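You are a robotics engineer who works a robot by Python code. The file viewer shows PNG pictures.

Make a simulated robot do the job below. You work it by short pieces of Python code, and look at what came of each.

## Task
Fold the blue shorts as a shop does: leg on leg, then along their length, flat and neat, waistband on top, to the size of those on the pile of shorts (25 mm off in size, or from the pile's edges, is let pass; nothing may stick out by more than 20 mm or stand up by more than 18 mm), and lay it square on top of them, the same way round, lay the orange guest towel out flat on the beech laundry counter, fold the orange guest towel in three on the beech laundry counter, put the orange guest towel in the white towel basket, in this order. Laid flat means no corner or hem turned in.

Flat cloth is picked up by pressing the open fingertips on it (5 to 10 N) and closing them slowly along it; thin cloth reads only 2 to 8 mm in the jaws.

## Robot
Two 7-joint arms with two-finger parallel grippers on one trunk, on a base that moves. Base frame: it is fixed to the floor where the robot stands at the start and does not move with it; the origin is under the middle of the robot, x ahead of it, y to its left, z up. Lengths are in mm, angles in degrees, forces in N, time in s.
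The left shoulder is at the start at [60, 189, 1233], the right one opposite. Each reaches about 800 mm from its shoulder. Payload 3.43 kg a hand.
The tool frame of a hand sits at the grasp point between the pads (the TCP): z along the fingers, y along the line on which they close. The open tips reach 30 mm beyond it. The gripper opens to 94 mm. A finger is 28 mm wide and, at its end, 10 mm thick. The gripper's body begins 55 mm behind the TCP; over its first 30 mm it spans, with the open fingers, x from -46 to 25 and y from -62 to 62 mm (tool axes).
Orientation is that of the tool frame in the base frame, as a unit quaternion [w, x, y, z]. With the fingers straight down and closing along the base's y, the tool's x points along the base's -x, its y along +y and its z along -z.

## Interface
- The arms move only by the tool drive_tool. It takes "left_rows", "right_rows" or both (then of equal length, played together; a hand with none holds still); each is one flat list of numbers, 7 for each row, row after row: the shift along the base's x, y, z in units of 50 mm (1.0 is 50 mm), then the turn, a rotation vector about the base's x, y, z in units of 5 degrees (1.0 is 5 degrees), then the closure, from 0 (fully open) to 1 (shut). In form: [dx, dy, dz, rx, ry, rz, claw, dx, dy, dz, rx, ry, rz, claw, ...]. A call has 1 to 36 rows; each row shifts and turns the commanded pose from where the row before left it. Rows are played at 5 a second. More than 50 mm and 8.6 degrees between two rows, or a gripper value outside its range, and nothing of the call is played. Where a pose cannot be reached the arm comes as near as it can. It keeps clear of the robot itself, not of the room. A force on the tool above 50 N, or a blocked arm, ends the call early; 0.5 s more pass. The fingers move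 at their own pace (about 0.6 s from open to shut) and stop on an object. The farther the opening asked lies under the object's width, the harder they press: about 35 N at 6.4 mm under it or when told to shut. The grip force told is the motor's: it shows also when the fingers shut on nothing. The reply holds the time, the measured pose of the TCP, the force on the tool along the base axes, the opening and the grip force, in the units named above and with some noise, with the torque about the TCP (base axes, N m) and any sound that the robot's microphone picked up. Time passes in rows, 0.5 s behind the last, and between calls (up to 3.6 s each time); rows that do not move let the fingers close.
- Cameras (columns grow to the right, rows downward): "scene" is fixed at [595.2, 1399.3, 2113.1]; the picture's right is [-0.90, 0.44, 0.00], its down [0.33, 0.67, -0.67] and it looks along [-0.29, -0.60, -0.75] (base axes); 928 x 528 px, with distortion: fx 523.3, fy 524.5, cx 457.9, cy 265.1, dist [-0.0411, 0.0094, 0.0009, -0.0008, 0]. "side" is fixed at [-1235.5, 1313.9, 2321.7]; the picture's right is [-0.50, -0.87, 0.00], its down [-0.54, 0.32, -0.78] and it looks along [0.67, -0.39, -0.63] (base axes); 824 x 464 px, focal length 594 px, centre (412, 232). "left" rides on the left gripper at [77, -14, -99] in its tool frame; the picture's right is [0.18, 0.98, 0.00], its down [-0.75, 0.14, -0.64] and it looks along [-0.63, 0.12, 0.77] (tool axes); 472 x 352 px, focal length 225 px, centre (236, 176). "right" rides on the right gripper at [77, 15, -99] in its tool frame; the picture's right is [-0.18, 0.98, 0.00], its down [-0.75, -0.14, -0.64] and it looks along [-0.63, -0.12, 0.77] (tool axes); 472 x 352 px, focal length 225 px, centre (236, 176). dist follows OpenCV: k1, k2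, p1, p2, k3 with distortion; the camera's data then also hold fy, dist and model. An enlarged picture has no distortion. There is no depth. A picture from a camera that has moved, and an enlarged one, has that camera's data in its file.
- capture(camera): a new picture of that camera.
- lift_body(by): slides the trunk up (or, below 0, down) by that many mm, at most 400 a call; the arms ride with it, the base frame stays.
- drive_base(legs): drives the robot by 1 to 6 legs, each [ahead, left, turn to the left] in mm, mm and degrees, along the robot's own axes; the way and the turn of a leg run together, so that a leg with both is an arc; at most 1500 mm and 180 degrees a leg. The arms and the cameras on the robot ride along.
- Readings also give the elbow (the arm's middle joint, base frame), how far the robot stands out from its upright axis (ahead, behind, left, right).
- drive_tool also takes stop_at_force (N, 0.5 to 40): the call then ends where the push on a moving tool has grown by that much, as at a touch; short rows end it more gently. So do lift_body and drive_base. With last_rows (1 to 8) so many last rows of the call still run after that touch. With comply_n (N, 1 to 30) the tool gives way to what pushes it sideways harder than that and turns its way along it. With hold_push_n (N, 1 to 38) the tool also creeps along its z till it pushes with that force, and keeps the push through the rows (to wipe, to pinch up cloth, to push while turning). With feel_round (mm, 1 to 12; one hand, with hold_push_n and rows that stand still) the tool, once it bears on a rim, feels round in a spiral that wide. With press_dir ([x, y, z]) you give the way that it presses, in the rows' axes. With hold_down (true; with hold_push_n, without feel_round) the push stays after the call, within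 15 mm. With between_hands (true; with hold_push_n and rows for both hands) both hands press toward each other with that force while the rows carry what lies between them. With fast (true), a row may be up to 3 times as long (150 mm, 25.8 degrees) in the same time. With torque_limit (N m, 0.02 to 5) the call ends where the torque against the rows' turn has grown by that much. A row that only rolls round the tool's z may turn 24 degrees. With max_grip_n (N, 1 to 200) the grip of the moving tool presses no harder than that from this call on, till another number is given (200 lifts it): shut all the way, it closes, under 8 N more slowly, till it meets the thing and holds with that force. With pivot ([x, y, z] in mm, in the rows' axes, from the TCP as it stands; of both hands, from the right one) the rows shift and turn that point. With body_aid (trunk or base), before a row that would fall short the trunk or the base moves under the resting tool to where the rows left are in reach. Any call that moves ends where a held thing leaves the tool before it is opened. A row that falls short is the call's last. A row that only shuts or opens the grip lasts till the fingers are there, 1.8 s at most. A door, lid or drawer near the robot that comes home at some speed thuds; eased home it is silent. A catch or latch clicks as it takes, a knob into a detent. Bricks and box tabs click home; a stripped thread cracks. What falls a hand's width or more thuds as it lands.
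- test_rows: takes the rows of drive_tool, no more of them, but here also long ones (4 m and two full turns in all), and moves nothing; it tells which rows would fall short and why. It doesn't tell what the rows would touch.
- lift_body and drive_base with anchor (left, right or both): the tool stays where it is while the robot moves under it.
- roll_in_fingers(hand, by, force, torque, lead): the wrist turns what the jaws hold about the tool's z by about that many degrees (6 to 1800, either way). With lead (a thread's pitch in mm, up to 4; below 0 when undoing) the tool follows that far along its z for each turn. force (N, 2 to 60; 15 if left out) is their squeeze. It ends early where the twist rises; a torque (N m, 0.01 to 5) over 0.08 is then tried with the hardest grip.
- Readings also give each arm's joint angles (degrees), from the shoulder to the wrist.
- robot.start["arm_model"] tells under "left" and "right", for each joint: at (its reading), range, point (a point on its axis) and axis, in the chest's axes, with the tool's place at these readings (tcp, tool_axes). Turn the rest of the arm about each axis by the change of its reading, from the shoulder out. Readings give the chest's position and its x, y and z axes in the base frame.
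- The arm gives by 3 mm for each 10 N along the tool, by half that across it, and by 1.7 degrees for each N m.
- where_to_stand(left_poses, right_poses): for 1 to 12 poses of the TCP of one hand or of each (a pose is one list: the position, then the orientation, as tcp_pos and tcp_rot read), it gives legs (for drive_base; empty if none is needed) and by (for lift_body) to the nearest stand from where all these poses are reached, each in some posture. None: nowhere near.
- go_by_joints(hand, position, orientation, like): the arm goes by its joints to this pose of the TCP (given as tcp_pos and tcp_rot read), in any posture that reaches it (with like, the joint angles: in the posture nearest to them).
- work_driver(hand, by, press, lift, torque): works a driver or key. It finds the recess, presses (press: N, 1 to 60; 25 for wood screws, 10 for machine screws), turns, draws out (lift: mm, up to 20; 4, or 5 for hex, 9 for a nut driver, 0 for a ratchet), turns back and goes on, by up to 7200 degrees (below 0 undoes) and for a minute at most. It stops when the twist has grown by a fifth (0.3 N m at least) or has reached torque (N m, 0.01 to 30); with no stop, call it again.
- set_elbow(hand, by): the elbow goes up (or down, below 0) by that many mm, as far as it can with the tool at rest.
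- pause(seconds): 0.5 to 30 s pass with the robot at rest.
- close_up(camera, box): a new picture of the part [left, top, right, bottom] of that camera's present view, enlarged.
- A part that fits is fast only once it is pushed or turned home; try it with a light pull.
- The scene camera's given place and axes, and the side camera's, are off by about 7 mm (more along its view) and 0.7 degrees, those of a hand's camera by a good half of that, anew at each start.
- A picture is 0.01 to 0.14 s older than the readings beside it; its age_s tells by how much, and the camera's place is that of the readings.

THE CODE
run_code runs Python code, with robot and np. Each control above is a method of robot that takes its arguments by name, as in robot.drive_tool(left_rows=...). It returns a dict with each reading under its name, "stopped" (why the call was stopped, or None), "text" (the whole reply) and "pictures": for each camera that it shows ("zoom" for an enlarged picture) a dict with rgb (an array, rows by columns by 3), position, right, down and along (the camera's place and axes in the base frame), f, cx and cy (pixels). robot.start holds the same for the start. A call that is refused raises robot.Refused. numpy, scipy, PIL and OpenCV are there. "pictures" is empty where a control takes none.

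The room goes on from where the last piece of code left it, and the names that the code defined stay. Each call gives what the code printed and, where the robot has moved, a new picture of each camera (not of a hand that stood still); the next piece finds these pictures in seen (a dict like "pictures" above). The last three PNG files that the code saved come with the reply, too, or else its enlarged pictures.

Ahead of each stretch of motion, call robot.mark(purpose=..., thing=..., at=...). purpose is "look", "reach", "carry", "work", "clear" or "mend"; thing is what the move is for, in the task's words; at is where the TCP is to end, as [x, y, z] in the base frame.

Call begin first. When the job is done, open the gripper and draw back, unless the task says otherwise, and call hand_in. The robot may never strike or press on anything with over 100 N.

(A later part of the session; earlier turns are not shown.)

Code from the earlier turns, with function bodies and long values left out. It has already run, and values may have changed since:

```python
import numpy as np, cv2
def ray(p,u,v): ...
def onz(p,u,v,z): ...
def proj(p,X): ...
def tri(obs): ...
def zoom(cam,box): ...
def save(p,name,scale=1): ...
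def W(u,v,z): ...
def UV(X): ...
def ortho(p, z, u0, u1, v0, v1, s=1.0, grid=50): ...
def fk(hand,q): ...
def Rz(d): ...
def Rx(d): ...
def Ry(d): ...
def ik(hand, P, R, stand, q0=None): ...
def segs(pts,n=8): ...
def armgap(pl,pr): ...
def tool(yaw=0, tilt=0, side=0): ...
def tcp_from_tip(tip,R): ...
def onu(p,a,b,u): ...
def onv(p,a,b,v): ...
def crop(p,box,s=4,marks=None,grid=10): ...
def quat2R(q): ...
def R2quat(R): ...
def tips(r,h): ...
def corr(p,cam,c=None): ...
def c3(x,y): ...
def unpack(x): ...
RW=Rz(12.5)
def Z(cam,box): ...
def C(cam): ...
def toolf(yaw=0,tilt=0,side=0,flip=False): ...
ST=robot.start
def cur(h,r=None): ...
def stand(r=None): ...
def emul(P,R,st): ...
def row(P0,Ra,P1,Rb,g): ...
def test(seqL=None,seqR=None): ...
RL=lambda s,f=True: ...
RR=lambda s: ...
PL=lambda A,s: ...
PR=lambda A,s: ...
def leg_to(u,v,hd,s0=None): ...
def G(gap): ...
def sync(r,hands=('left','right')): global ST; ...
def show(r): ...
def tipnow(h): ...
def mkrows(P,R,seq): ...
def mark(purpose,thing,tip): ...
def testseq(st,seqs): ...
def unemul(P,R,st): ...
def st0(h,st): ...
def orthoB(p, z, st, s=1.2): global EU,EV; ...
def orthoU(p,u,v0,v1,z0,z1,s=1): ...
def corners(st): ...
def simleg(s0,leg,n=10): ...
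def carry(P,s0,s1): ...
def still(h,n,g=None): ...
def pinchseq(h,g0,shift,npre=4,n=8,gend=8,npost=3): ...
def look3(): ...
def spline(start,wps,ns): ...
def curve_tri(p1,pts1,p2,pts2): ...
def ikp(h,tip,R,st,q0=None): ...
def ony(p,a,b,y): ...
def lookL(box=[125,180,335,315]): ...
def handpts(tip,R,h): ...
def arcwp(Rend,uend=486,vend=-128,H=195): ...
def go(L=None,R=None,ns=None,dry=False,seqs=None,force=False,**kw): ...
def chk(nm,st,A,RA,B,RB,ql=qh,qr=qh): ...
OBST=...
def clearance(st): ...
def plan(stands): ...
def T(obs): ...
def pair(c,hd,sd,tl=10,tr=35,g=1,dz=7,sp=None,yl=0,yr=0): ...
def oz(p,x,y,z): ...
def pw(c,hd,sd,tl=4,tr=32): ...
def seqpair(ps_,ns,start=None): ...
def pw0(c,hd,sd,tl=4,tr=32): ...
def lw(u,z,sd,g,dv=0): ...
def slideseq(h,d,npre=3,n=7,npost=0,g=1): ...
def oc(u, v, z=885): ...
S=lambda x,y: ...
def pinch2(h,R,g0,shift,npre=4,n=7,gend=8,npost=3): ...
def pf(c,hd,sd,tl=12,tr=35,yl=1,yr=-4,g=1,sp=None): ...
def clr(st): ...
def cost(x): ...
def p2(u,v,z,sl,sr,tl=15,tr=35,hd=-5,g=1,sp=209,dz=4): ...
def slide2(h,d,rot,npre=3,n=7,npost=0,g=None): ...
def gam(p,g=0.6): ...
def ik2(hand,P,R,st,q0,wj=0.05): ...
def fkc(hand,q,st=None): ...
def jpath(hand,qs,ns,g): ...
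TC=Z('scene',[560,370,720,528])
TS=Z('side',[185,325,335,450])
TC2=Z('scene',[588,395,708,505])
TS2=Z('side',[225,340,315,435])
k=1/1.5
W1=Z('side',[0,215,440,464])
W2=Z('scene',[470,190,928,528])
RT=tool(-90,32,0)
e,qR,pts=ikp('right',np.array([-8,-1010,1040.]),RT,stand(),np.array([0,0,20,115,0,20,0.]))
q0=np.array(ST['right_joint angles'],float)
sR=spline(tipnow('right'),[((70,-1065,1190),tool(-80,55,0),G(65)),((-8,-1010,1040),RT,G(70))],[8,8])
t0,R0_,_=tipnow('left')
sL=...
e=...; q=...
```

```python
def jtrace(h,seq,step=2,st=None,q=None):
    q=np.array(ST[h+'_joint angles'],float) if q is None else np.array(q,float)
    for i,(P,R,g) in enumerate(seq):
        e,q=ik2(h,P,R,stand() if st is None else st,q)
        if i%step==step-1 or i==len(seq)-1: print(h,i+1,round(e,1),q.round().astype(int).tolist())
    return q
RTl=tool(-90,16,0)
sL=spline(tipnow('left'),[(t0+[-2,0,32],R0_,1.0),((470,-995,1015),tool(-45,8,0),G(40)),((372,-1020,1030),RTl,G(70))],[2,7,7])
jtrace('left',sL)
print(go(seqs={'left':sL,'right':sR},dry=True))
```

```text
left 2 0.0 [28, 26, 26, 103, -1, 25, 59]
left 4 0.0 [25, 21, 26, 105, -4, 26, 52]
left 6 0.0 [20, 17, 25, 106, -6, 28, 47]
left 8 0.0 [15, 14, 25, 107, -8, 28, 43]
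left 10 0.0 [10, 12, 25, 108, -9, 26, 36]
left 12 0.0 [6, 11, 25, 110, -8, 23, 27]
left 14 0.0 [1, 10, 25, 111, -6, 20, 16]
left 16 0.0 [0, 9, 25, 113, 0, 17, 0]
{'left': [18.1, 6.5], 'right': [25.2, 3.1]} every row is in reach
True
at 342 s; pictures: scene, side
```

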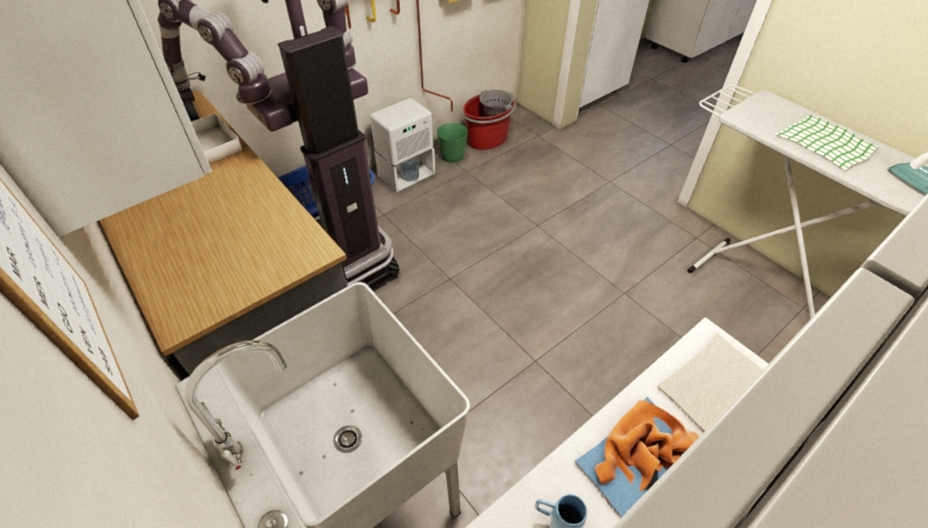

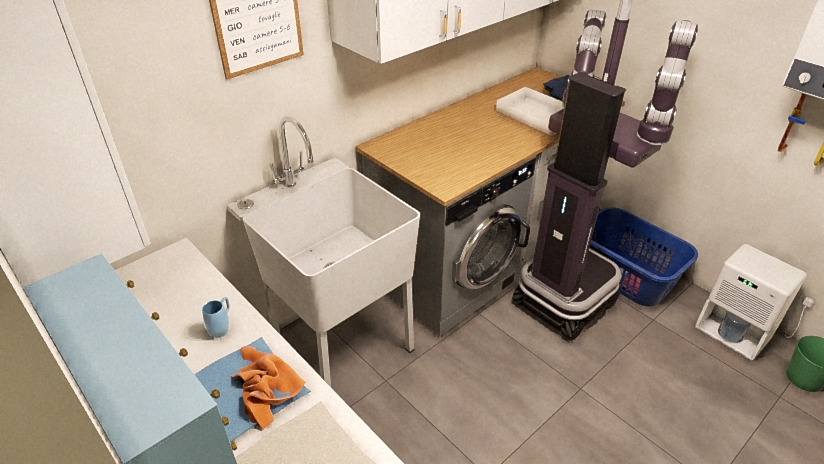

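```python
sR=spline(tipnow('right'),[((55,-1070,1180),tool(-82,50,0),G(65)),((-8,-1040,1080),tool(-90,30,0),G(68)),((-8,-1020,1030),RTl,G(70))],[8,4,4])
jtrace('right',sR)
mark('clear','blue shorts',np.array([372,-1020,1030])-30*RTl[:,2])
r=go(seqs={'left':sL,'right':sR})
zC10=Z('scene',[160,70,230,130]); save(gam(zC10),'c.png')
for px in [(440,385),(460,378),(480,380)]: print(onv(zC10,*px,-948).round())
```

```text
right 2 0.0 [-20, -6, 2, 128, 13, -15, -11]
right 4 0.0 [-17, -5, 2, 130, 13, -11, -11]
right 6 0.0 [-12, -3, 3, 132, 6, -9, -5]
right 8 0.0 [-8, 1, 4, 134, 0, -8, 0]
right 10 0.1 [-2, 6, 4, 133, -24, -4, 23]
right 12 0.2 [1, 13, 3, 132, 4, 2, -4]
right 14 0.0 [1, 17, 3, 130, 2, 7, -2]
right 16 0.0 [1, 21, 3, 126, 1, 14, -1]
left rows 16 max step 18 mm 6.5 deg
right rows 16 max step 33 mm 5.4 deg
t 346.3 stopped: None stand [ 181.9 -578.2  -89.6 1195.8]
  left tip [  371.9 -1019.   1025.9] z [0.0, -0.27, -0.96] y [1.0, 0.0, 0.0] gap 69.8 F [ 0.7 -0.1 -0.2] q [0.0, 10.0, 25.0, 114.0, -0.0, 16.0, -0.0]
  right tip [   -6.9 -1020.2  1028.7] z [-0.0, -0.28, -0.96] y [1.0, -0.0, -0.0] gap 69.0 F [-1.3  0.7 -0.9] q [-0.0, 18.0, 8.0, 124.0, -1.0, 14.0, 2.0]
   left joints allow a turn about the tool's z of: [170.0, -170.0] | right joints allow a turn about the tool's z of: [170.0, -170.0] | stops so far: 1
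[ 554. -948.  925.]
[ 544. -948.  925.]
[ 536. -948.  921.]
at 346 s; pictures: scene, right, left, side, c.png
```

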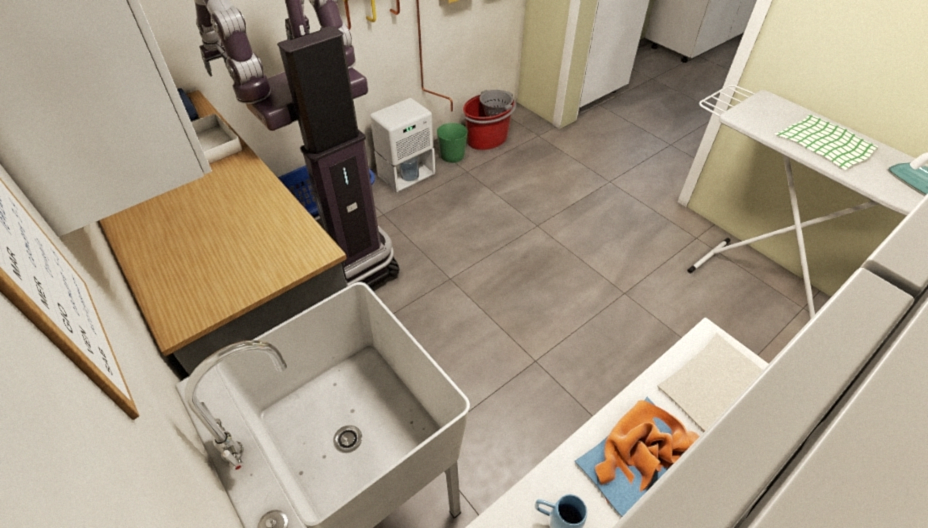

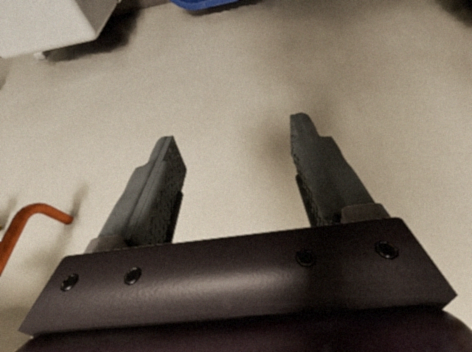

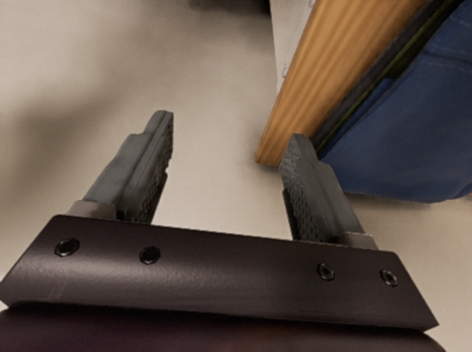

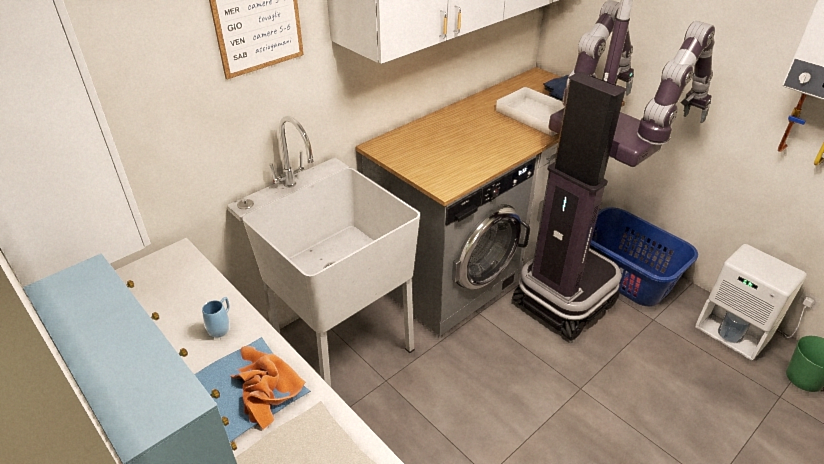

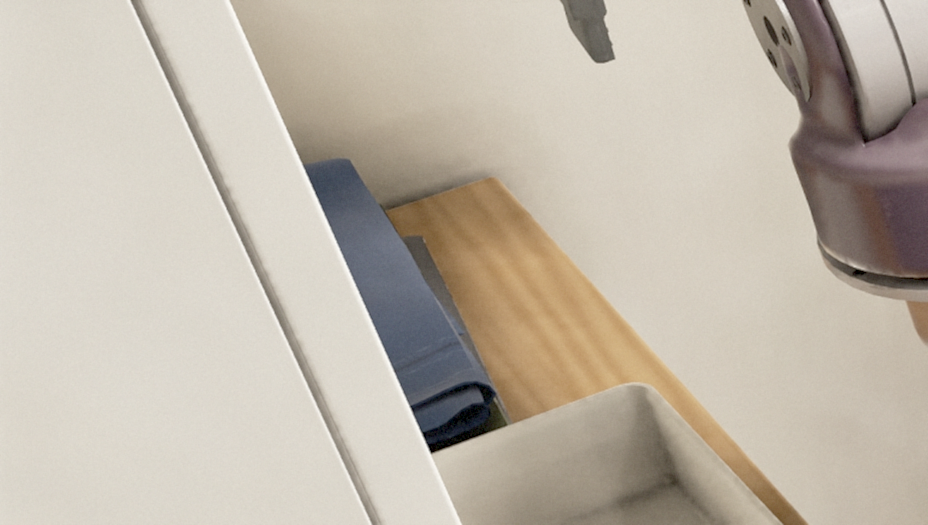

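```python
zz=Z('left',[300,20,472,220]); save(gam(zz),'l.png',2)
pF=C('left'); print(UV(pF['position']))
for px in [(350,194),(390,199),(430,203),(460,196)]:
    print(px,onv(pF,*px,-1200).round(),onv(pF,*px,-1190).round())
legs=plan([(116,-470,-84),(-30,-200,-42),(-10,200,50),(140,440,90)])
```

```text
[ 361.5 -914.2 1126.6]
(350, 194) [  594. -1200.   936.] [  586. -1190.   942.]
(390, 199) [  668. -1200.   934.] [  657. -1190.   941.]
(430, 203) [  747. -1200.   930.] [  733. -1190.   937.]
(460, 196) [  822. -1200.   905.] [  806. -1190.   913.]
[-112.  -60.    6.] ('floorbasket', 12) end ('door2', 88)
[-314.   -8.   42.] ('door1', 82) end ('door1', 134)
[ 53. 444.  92.] ('door1', 79) end ('leg1', 178)
[283. -60.  40.] ('sinkrim', 112) end ('leg1', 122)
at 346 s; pictures: l.png
```

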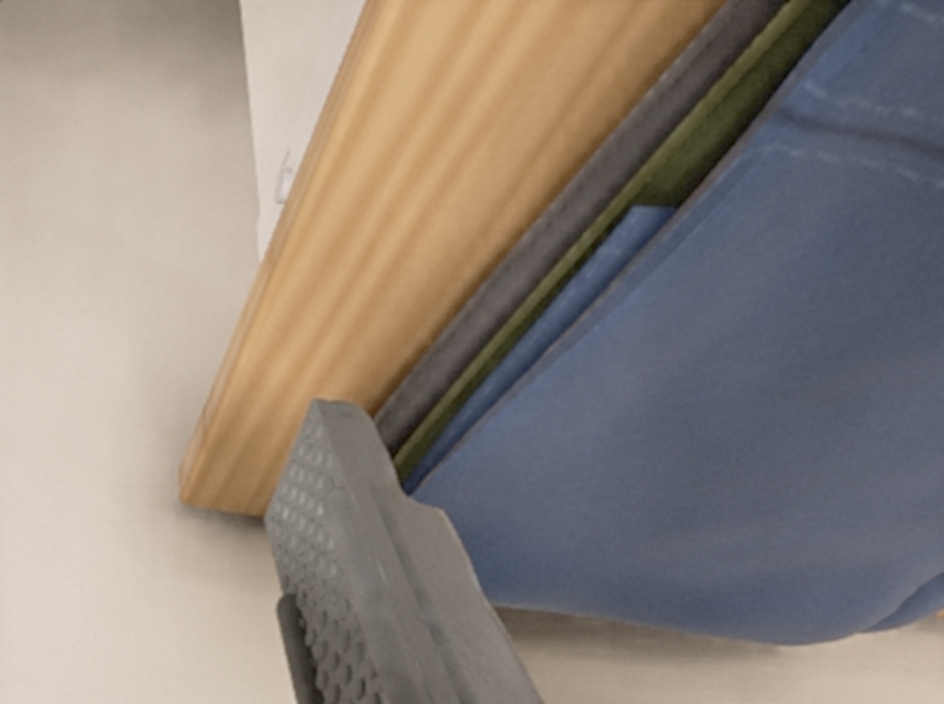

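```python
mark('reach','orange guest towel',(140,880,1050))
r=robot.drive_base(legs=[[float(x) for x in l] for l in legs]); sync(r); show(r)
PILE2=Z('side',[528,62,592,108]); save(gam(PILE2),'p.png',1.3)
a=C('left'); b=C('right'); save(np.hstack([a['rgb'],b['rgb']]),'h.png',1.5)
```

```text
t 355.9 stopped: None stand [ 140.   440.2   91.2 1196.1]
  left tip [ -61.6  880.4 1026.2] z [-0.01, 0.27, -0.96] y [-1.0, -0.02, 0.0] gap 69.8 F [-0.5 -0.3 -0.3] q [0.0, 10.0, 25.0, 114.0, -0.0, 16.0, -0.0]
  right tip [ 317.9  888.8 1029.6] z [-0.0, 0.28, -0.96] y [-1.0, -0.02, -0.0] gap 69.0 F [ 1.  -0.8 -1. ] q [-0.0, 18.0, 8.0, 124.0, -1.0, 14.0, 1.0]
   stops so far: 1 | cut short: leg 3
at 356 s; pictures: scene, right, left, side, p.png, h.png
```

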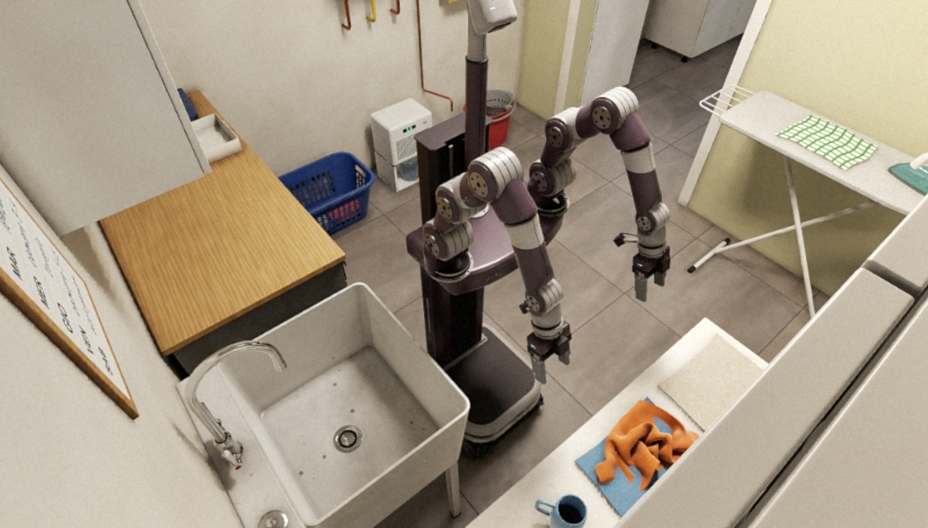

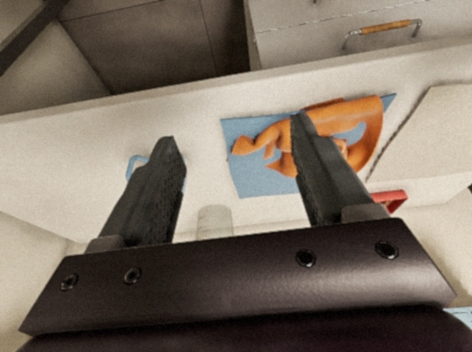

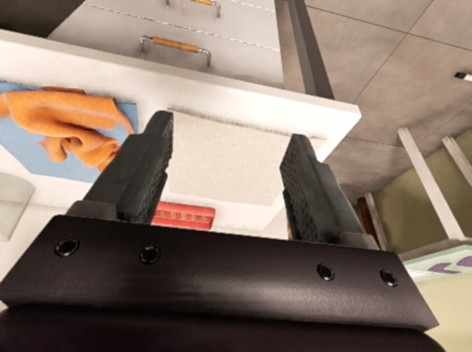

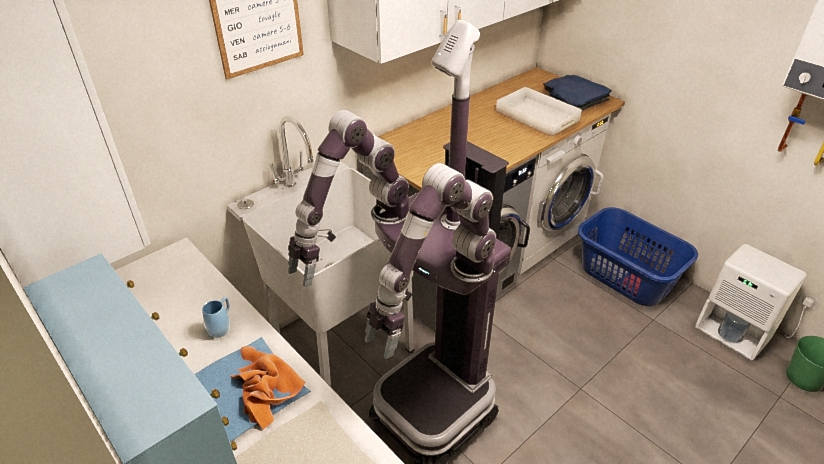

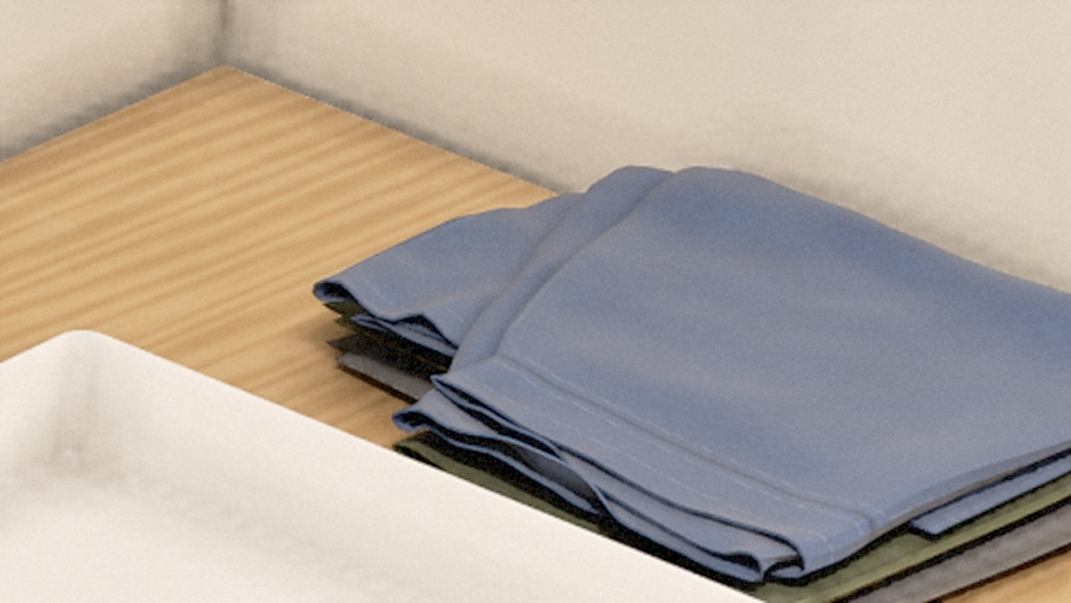

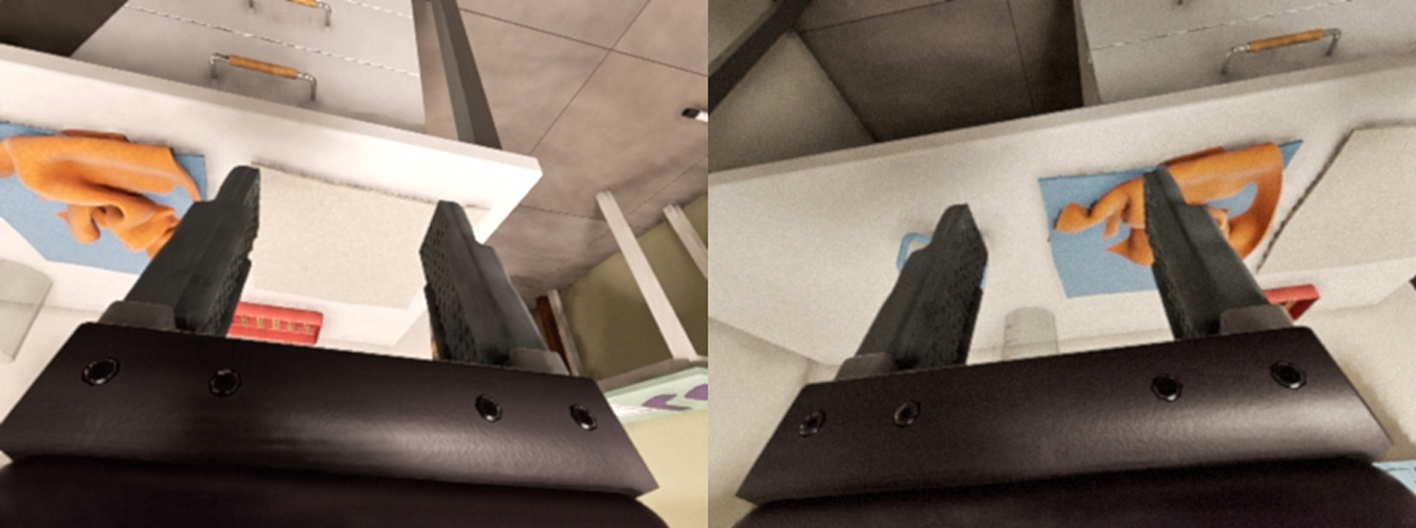

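```python
print([l for l in r['text'].split('\n') if 'cut' in l or 'stops' in l])
def up(p): return np.ascontiguousarray((p['rgb'] if isinstance(p,dict) else p)[::-1,::-1])
HL=Z('left',[0,60,150,185]); HR=Z('right',[215,75,405,205])
save(up(HL),'l.png',2.4); save(up(HR),'r.png',2.4)
PILE3=Z('side',[537,66,627,118]); save(gam(PILE3),'p.png',1.4)
```

```text
['stops so far: 1', 'cut short: leg 3']
at 356 s; pictures: l.png, r.png, p.png
```

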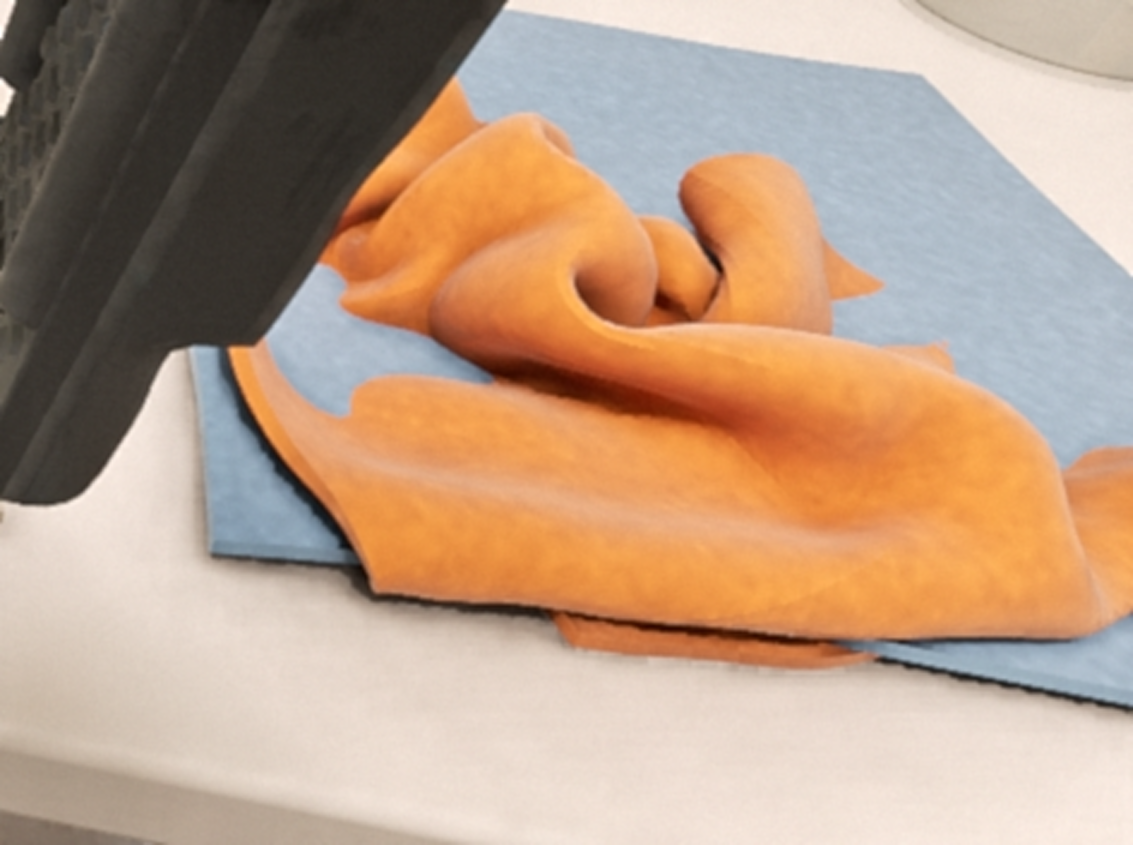

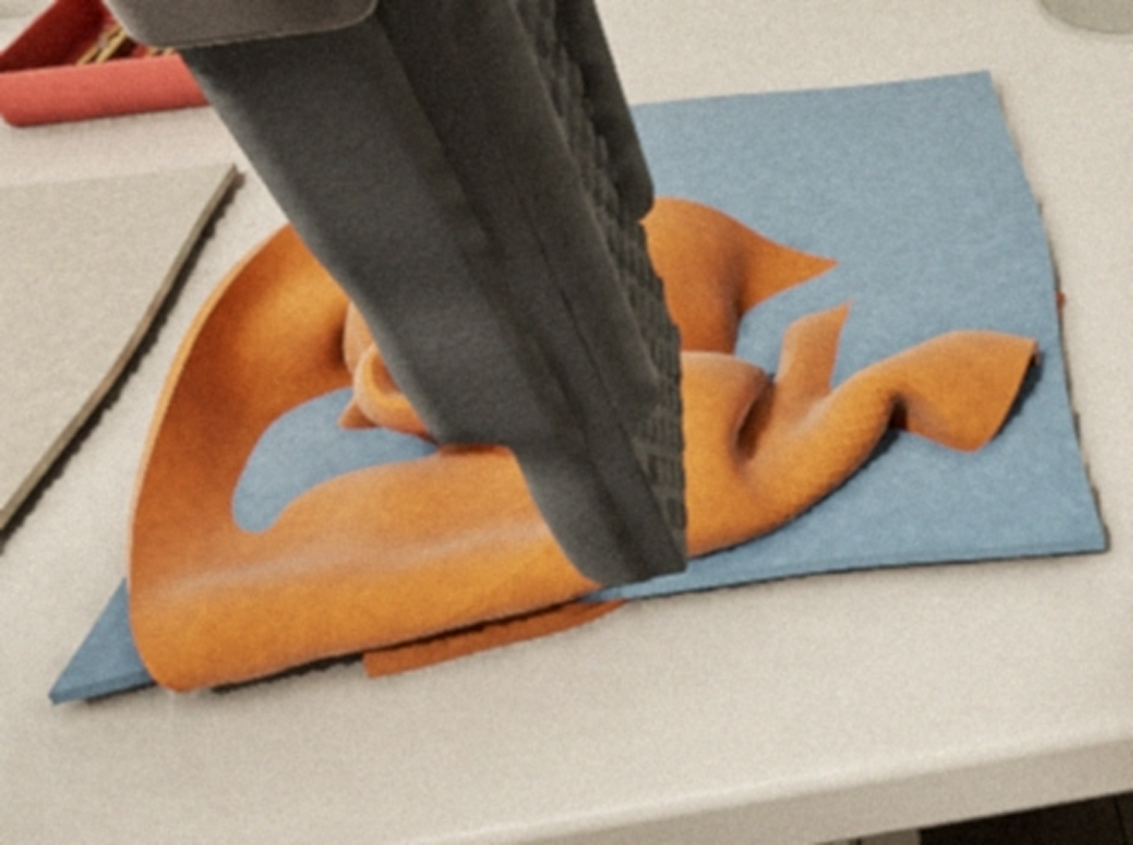

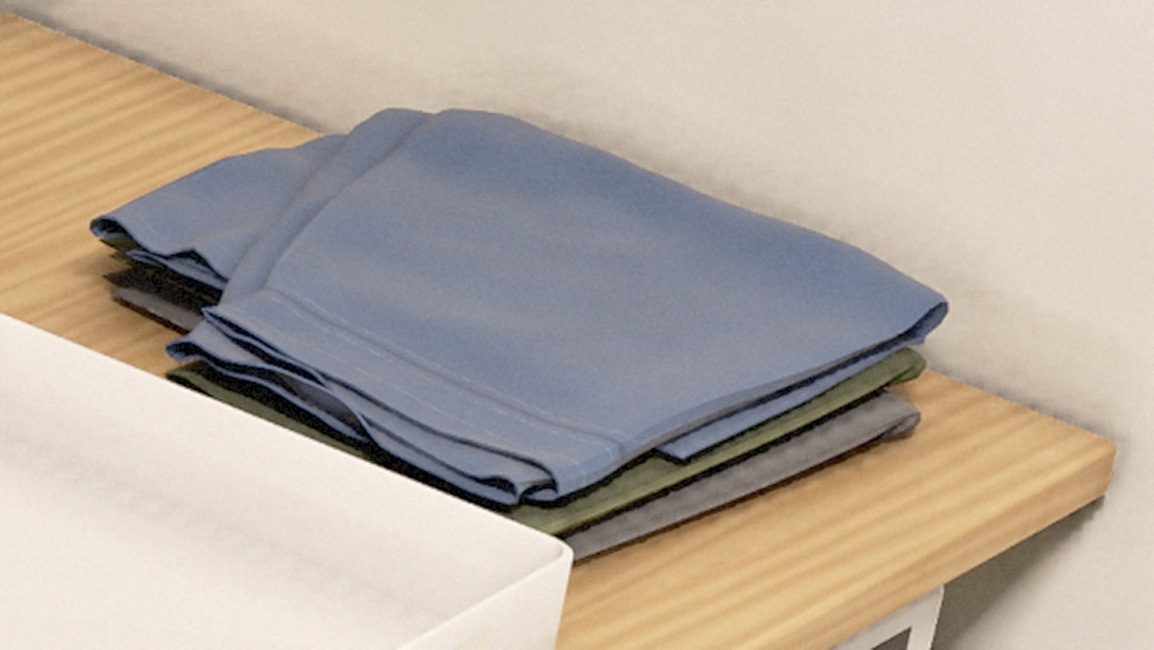

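```python
legs=plan([(140,715,90)])
mark('reach','orange guest towel',(-50,1150,1055))
r=robot.drive_base(legs=[[float(x) for x in l] for l in legs]); sync(r); show(r)
a=C('left'); b=C('right'); save(np.hstack([up(a),up(b)]),'h.png',1.5)
HL2=Z('left',[40,20,200,140]); save(up(HL2),'l.png',2.4)
```

```text
[275.  -3.  -1.] ('white', 47) end ('white', 47)
t 358.6 stopped: None stand [ 141.3  715.1   89.6 1196. ]
  left tip [ -49.4 1155.2 1026.3] z [-0.0, 0.27, -0.96] y [-1.0, 0.0, 0.0] gap 69.8 F [-0.3 -0.3 -0.3] q [0.0, 10.0, 25.0, 114.0, -0.0, 16.0, -0.0]
  right tip [ 330.2 1153.8 1029.5] z [0.0, 0.28, -0.96] y [-1.0, 0.01, -0.0] gap 69.0 F [ 1.  -0.8 -1.1] q [-0.0, 18.0, 8.0, 124.0, -1.0, 14.0, 1.0]
   stops so far: 1
at 359 s; pictures: scene, right, left, side, h.png, l.png
```

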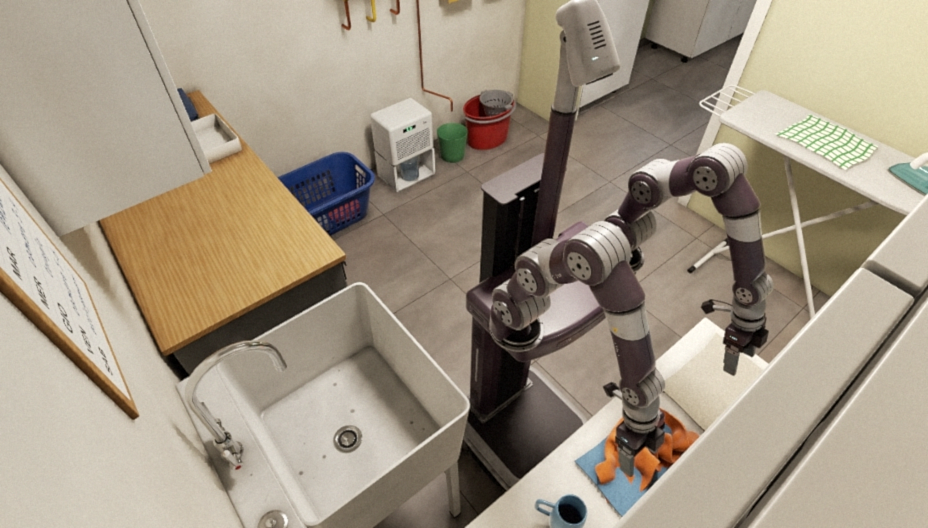

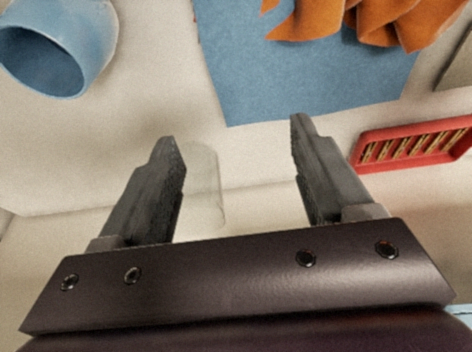

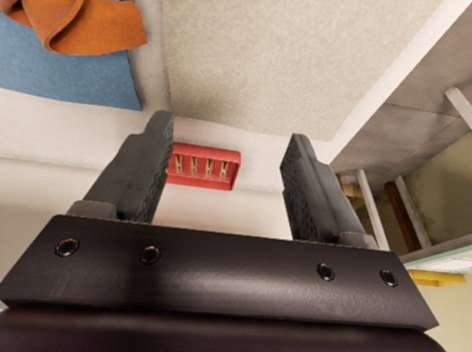

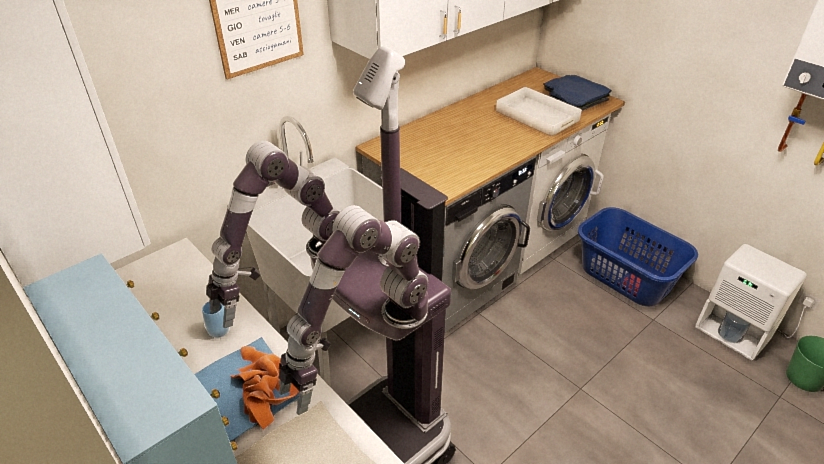

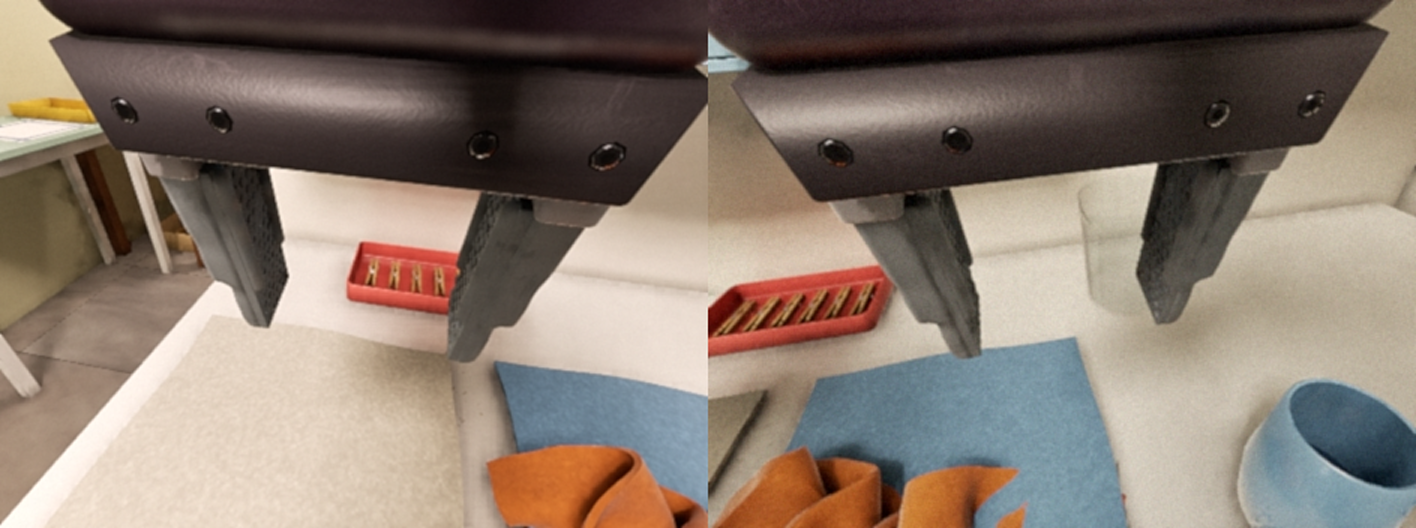

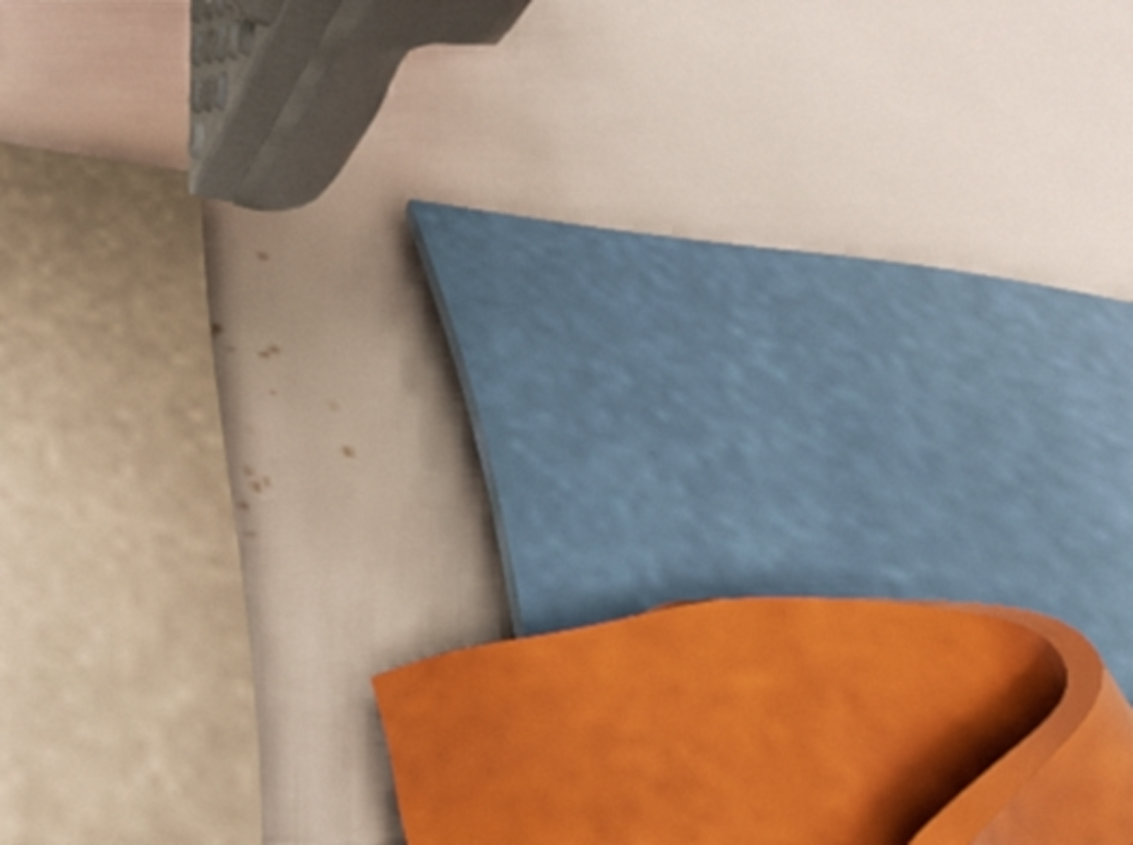

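```python
def U2(x,y,s=2.4): return (471-x/s,351-y/s)
print(UV(a['position']))
print('A',T([(HL2,*U2(373,679)),(TS2,572/1.5,657/1.5)]))
print('A fold',T([(a,134,3),(TS2,648/1.5,590/1.5)]))
print('arch',T([(HL2,*U2(1075,640)),(TS2,455/1.5,415/1.5)]))
print('blue back corner',T([(a,141,110),(b,399,99)]), T([(b,228,127),(HL,*U2(922,75))]))
print('mat corner2',T([(HL,*U2(212,552)),(HR,*U2(52,695)),(TS,600,246)]))
print('Bp',T([(HL,*U2(572,648)),(HR,*U2(370,675))]))
for px in [(373,679),(520,638),(650,610),(760,598),(900,600),(1010,608)]:
    X=oz(HL2,*U2(*px),840); o=UV(HL2['position'])
    # walk along ray to meet the side-view edge line
    best=None
    for z in np.arange(825,905,1.):
        Y=o+(X-o)*(z-o[2])/(840-o[2]); q=proj(TS2,(RW@Y)[None])[0]*1.5
        E=np.array([(572,657),(520,590),(470,515),(445,470),(438,440),(455,410)],float)
        d=min(np.linalg.norm(q-(E[i]+np.clip((q-E[i])@(E[i+1]-E[i])/((E[i+1]-E[i])**2).sum(),0,1)*(E[i+1]-E[i]))) for i in range(5))
        if best is None or d<best[0]: best=(d,Y.round())
    print(px,round(best[0],1),best[1])
print('beige edge',oz(HL2,*U2(258,700),838),'blue edge',oz(HL2,*U2(518,630),838))
zz=Z('left',[20,0,170,70]); save(up(zz),'l.png',2.4)
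zs=Z('side',[235,385,295,435]); save(zs,'s.png',1.3)
```

```text
[ -39.8 1051.  1127.1]
A (array([  59.2, 1214.7,  828. ]), [3.2, 3.2])
A fold (array([  70.1, 1175.2,  820.3]), [3.4, 3.4])
arch (array([ 140.2, 1205.6,  893.5]), [4.4, 4.4])
blue back corner (array([  81.6, 1315.1,  846.1]), [0.4, 0.4]) (array([ 356.6, 1310.4,  846.2]), [0.6, 0.6])
mat corner2 (array([  70.7, 1040.6,  836.4]), [4.5, 3.6, 3.5])
Bp (array([ 151.5, 1030.3,  837. ]), [0.6, 0.6])
(373, 679) 0.9 [  61. 1215.  831.]
(520, 638) 0.0 [  82. 1218.  848.]
(650, 610) 0.6 [ 100. 1219.  862.]
(760, 598) 0.6 [ 114. 1219.  871.]
(900, 600) 0.7 [ 131. 1217.  881.]
(1010, 608) 3.1 [ 134. 1207.  899.]
beige edge [  38.3 1203.3  838. ] blue edge [  86.8 1225.3  838. ]
at 359 s; pictures: l.png, s.png
```

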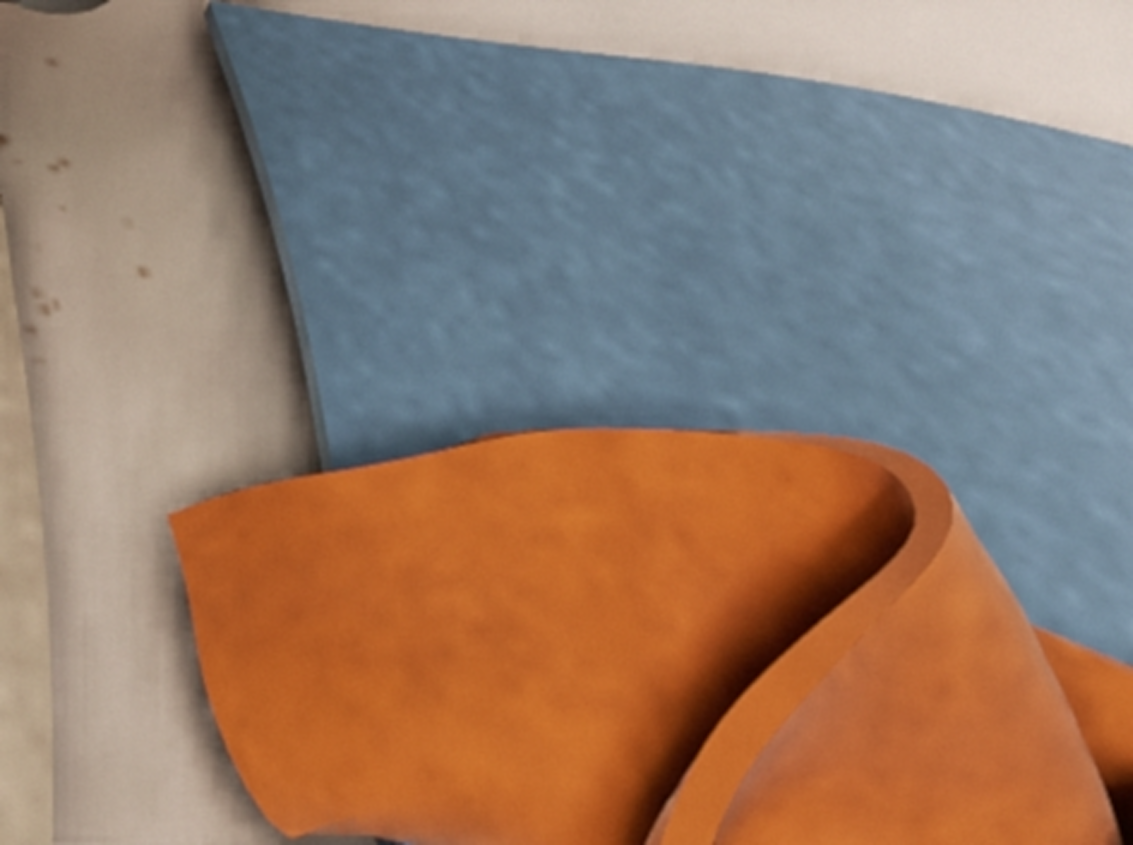

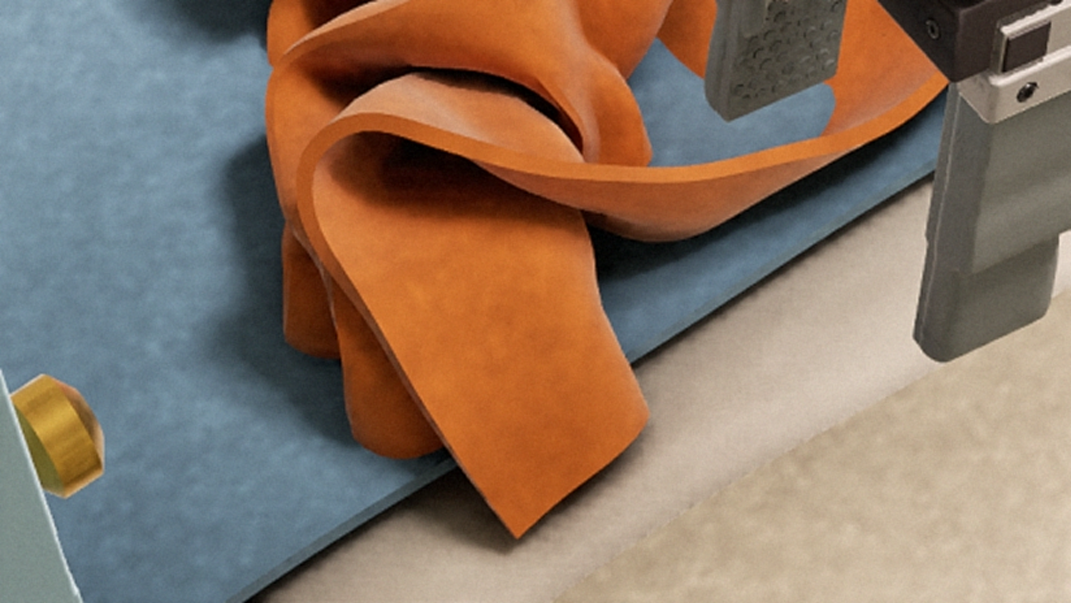

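```python
m2,res=T([(HL,*U2(212,552)),(HR,*U2(52,695))]); print('mat2',m2,res)
m1=oz(HR,*U2(1105,545),846); print('mat1',m1)
for X,obs in ((m2,(600,246)),(m1,(419,44))):
    print('side',proj(TS,(RW@X)[None])[0]-obs)
for X,obs in ((m2,(483,88)),(m1,(247,297))):
    print('scene',proj(TC,(RW@X)[None])[0]-obs)
def curve3(p1,pts1,p2,poly2,zr=(830,920),off=(0,0)):
    E=np.array(poly2,float)+off; out=[]
    for px in pts1:
        X=oz(p1,*px,zr[0]); o=UV(p1['position']); best=None
        for z in np.arange(zr[0],zr[1],0.5):
            Y=o+(X-o)*(z-o[2])/(zr[0]-o[2]); q=proj(p2,(RW@Y)[None])[0]
            d=min(np.linalg.norm(q-(E[i]+np.clip((q-E[i])@(E[i+1]-E[i])/((E[i+1]-E[i])**2).sum(),0,1)*(E[i+1]-E[i]))) for i in range(len(E)-1))
            if best is None or d<best[0]: best=(d,Y.round())
        out.append(best)
    return out
offS=(proj(TS,(RW@m2)[None])[0]-(600,246))*TS2['f']/TS['f']; print(offS)
side_edge=np.array([(470,402),(540,422),(620,435),(700,432),(790,408),(850,350)])/1.5
for o in curve3(HR,[U2(*x) for x in [(290,228),(255,255),(220,290),(185,340),(160,395),(140,460),(133,520)]],TS2,side_edge,off=offS): print(o)
print('A',T([(HL2,*U2(373,679)),(TS2,572/1.5+offS[0],657/1.5+offS[1])]))
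```

```text
mat2 [  72.4 1033.8  843.3] [0.1, 0.1]
mat1 [ 350.8 1026.4  846. ]
side [  6.7 -15.5]
side [ 10.9 -16.8]
scene [-8.3 -1.4]
scene [-11.9  -8.8]
[  8.9 -20.4]
(np.float64(0.6399719670928814), array([ 112., 1168.,  894.]))
(np.float64(0.34546372526299957), array([ 103., 1159.,  891.]))
(np.float64(0.020139034517338353), array([  94., 1147.,  887.]))
(np.float64(0.0019591869234704385), array([  87., 1131.,  881.]))
(np.float64(0.44332621702565533), array([  83., 1115.,  874.]))
(np.float64(0.4958837576709444), array([  81., 1095.,  866.]))
(np.float64(0.16172473926108374), array([  84., 1077.,  860.]))
A (array([  55.5, 1207. ,  843.4]), [1.7, 1.7])
at 359 s; pictures: none, as the robot has not moved
```

```python
E0=np.array([89,1136,883.])
for tl in (0,-8,-15):
    Rg=tool(71,tl,-27); tip=E0+26*Rg[:,2]
    e,q,pts=ikp('left',tip,Rg,stand(),np.array([-20,30,25,110,40,20,-40.])); print(tl,tip.round(),round(e,1),q.round())
Rg=tool(71,-8,-27); tipg=E0+26*Rg[:,2]
sL=spline(tipnow('left'),[((10,1150,985),tool(80,2,-14),G(45)),(tipg-62*Rg[:,2],Rg,G(28)),(tipg,Rg,G(26))],[4,5,5])
jtrace('left',sL); print(go(seqs={'left':sL},dry=True))
```

```text
0 [ 100. 1132.  860.] 0.0 [ -6.  47.  27.  89.  51.  35. -58.]
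-8 [  99. 1129.  860.] 0.0 [ -7.  51.  25.  82.  37.  43. -45.]
-15 [  98. 1126.  861.] 0.0 [ -8.  55.  23.  75.  29.  52. -37.]
left 2 0.0 [1, 15, 25, 108, 18, 26, -21]
left 4 0.0 [0, 23, 24, 100, 25, 35, -31]
left 6 0.0 [-2, 31, 24, 94, 29, 41, -35]
left 8 0.0 [-4, 40, 24, 86, 31, 47, -39]
left 10 0.0 [-5, 46, 24, 81, 32, 49, -41]
left 12 0.0 [-6, 49, 24, 82, 35, 46, -43]
left 14 0.0 [-7, 51, 25, 82, 37, 43, -45]
{'left': [20.6, 5.7]} every row is in reach
True
at 359 s; pictures: scene, side
```

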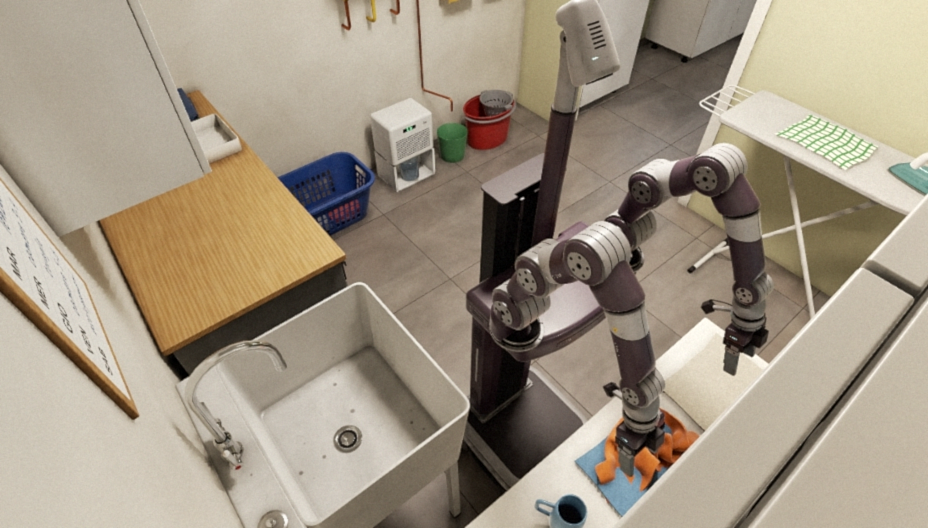

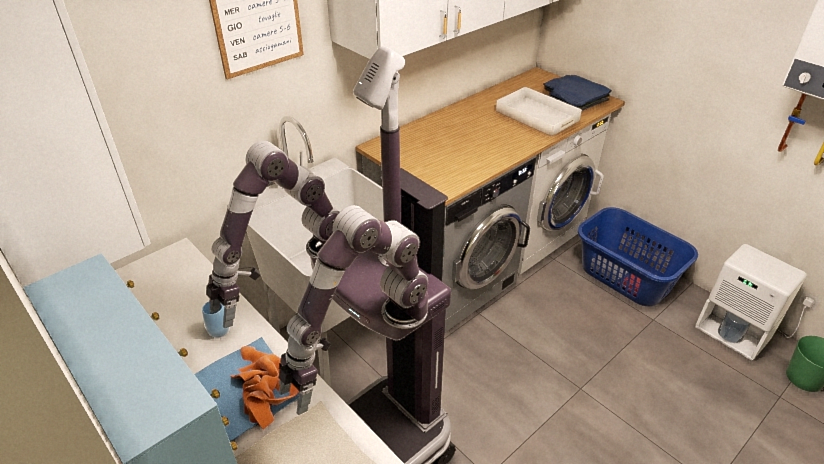

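```python
Rg=tool(71,5,-28); tipg=E0+26*Rg[:,2]
mark('reach','orange guest towel',tipg-30*Rg[:,2])
r=go([((10,1145,985),tool(80,8,-14),G(45)),(tipg-55*Rg[:,2],Rg,G(28))],None,[4,5])
p=C('left'); 
im=up(p).copy(); im=cv2.resize(im,None,fx=2,fy=2,interpolation=cv2.INTER_CUBIC)
for X in [(112,1168,894),(103,1159,891),(94,1147,887),(87,1131,881),(83,1115,874),(81,1095,866)]:
    q=proj(p,(RW@np.array(X,float))[None])[0]; cv2.circle(im,(int((471-q[0])*2),int((351-q[1])*2)),3,(0,255,0),-1)
for s in (-14,14):
    q=proj(p,(RW@(tipg+s*Rg[:,1]))[None])[0]; cv2.circle(im,(int((471-q[0])*2),int((351-q[1])*2)),3,(255,0,255),-1)
save(im,'l.png')
```

```text
left rows 9 max step 23 mm 4.8 deg
t 360.8 stopped: None stand [ 141.4  714.9   89.6 1196.1]
  left tip [  75.3 1138.3  908.6] z [0.48, -0.07, -0.88] y [-0.83, 0.29, -0.47] gap 28.1 F [-0.6  0.3  0.7] q [-2.0, 32.0, 38.0, 88.0, 52.0, 38.0, -62.0]
  right tip [ 330.2 1154.7 1029.1] z [0.0, 0.28, -0.96] y [-1.0, 0.01, -0.0] gap 69.0 F [ 1.  -0.8 -1.1] q [-0.0, 18.0, 8.0, 124.0, -1.0, 14.0, 1.0]
   left joints allow a turn about the tool's z of: [120.0, -240.0] | stops so far: 1
at 361 s; pictures: scene, left, side, l.png
```

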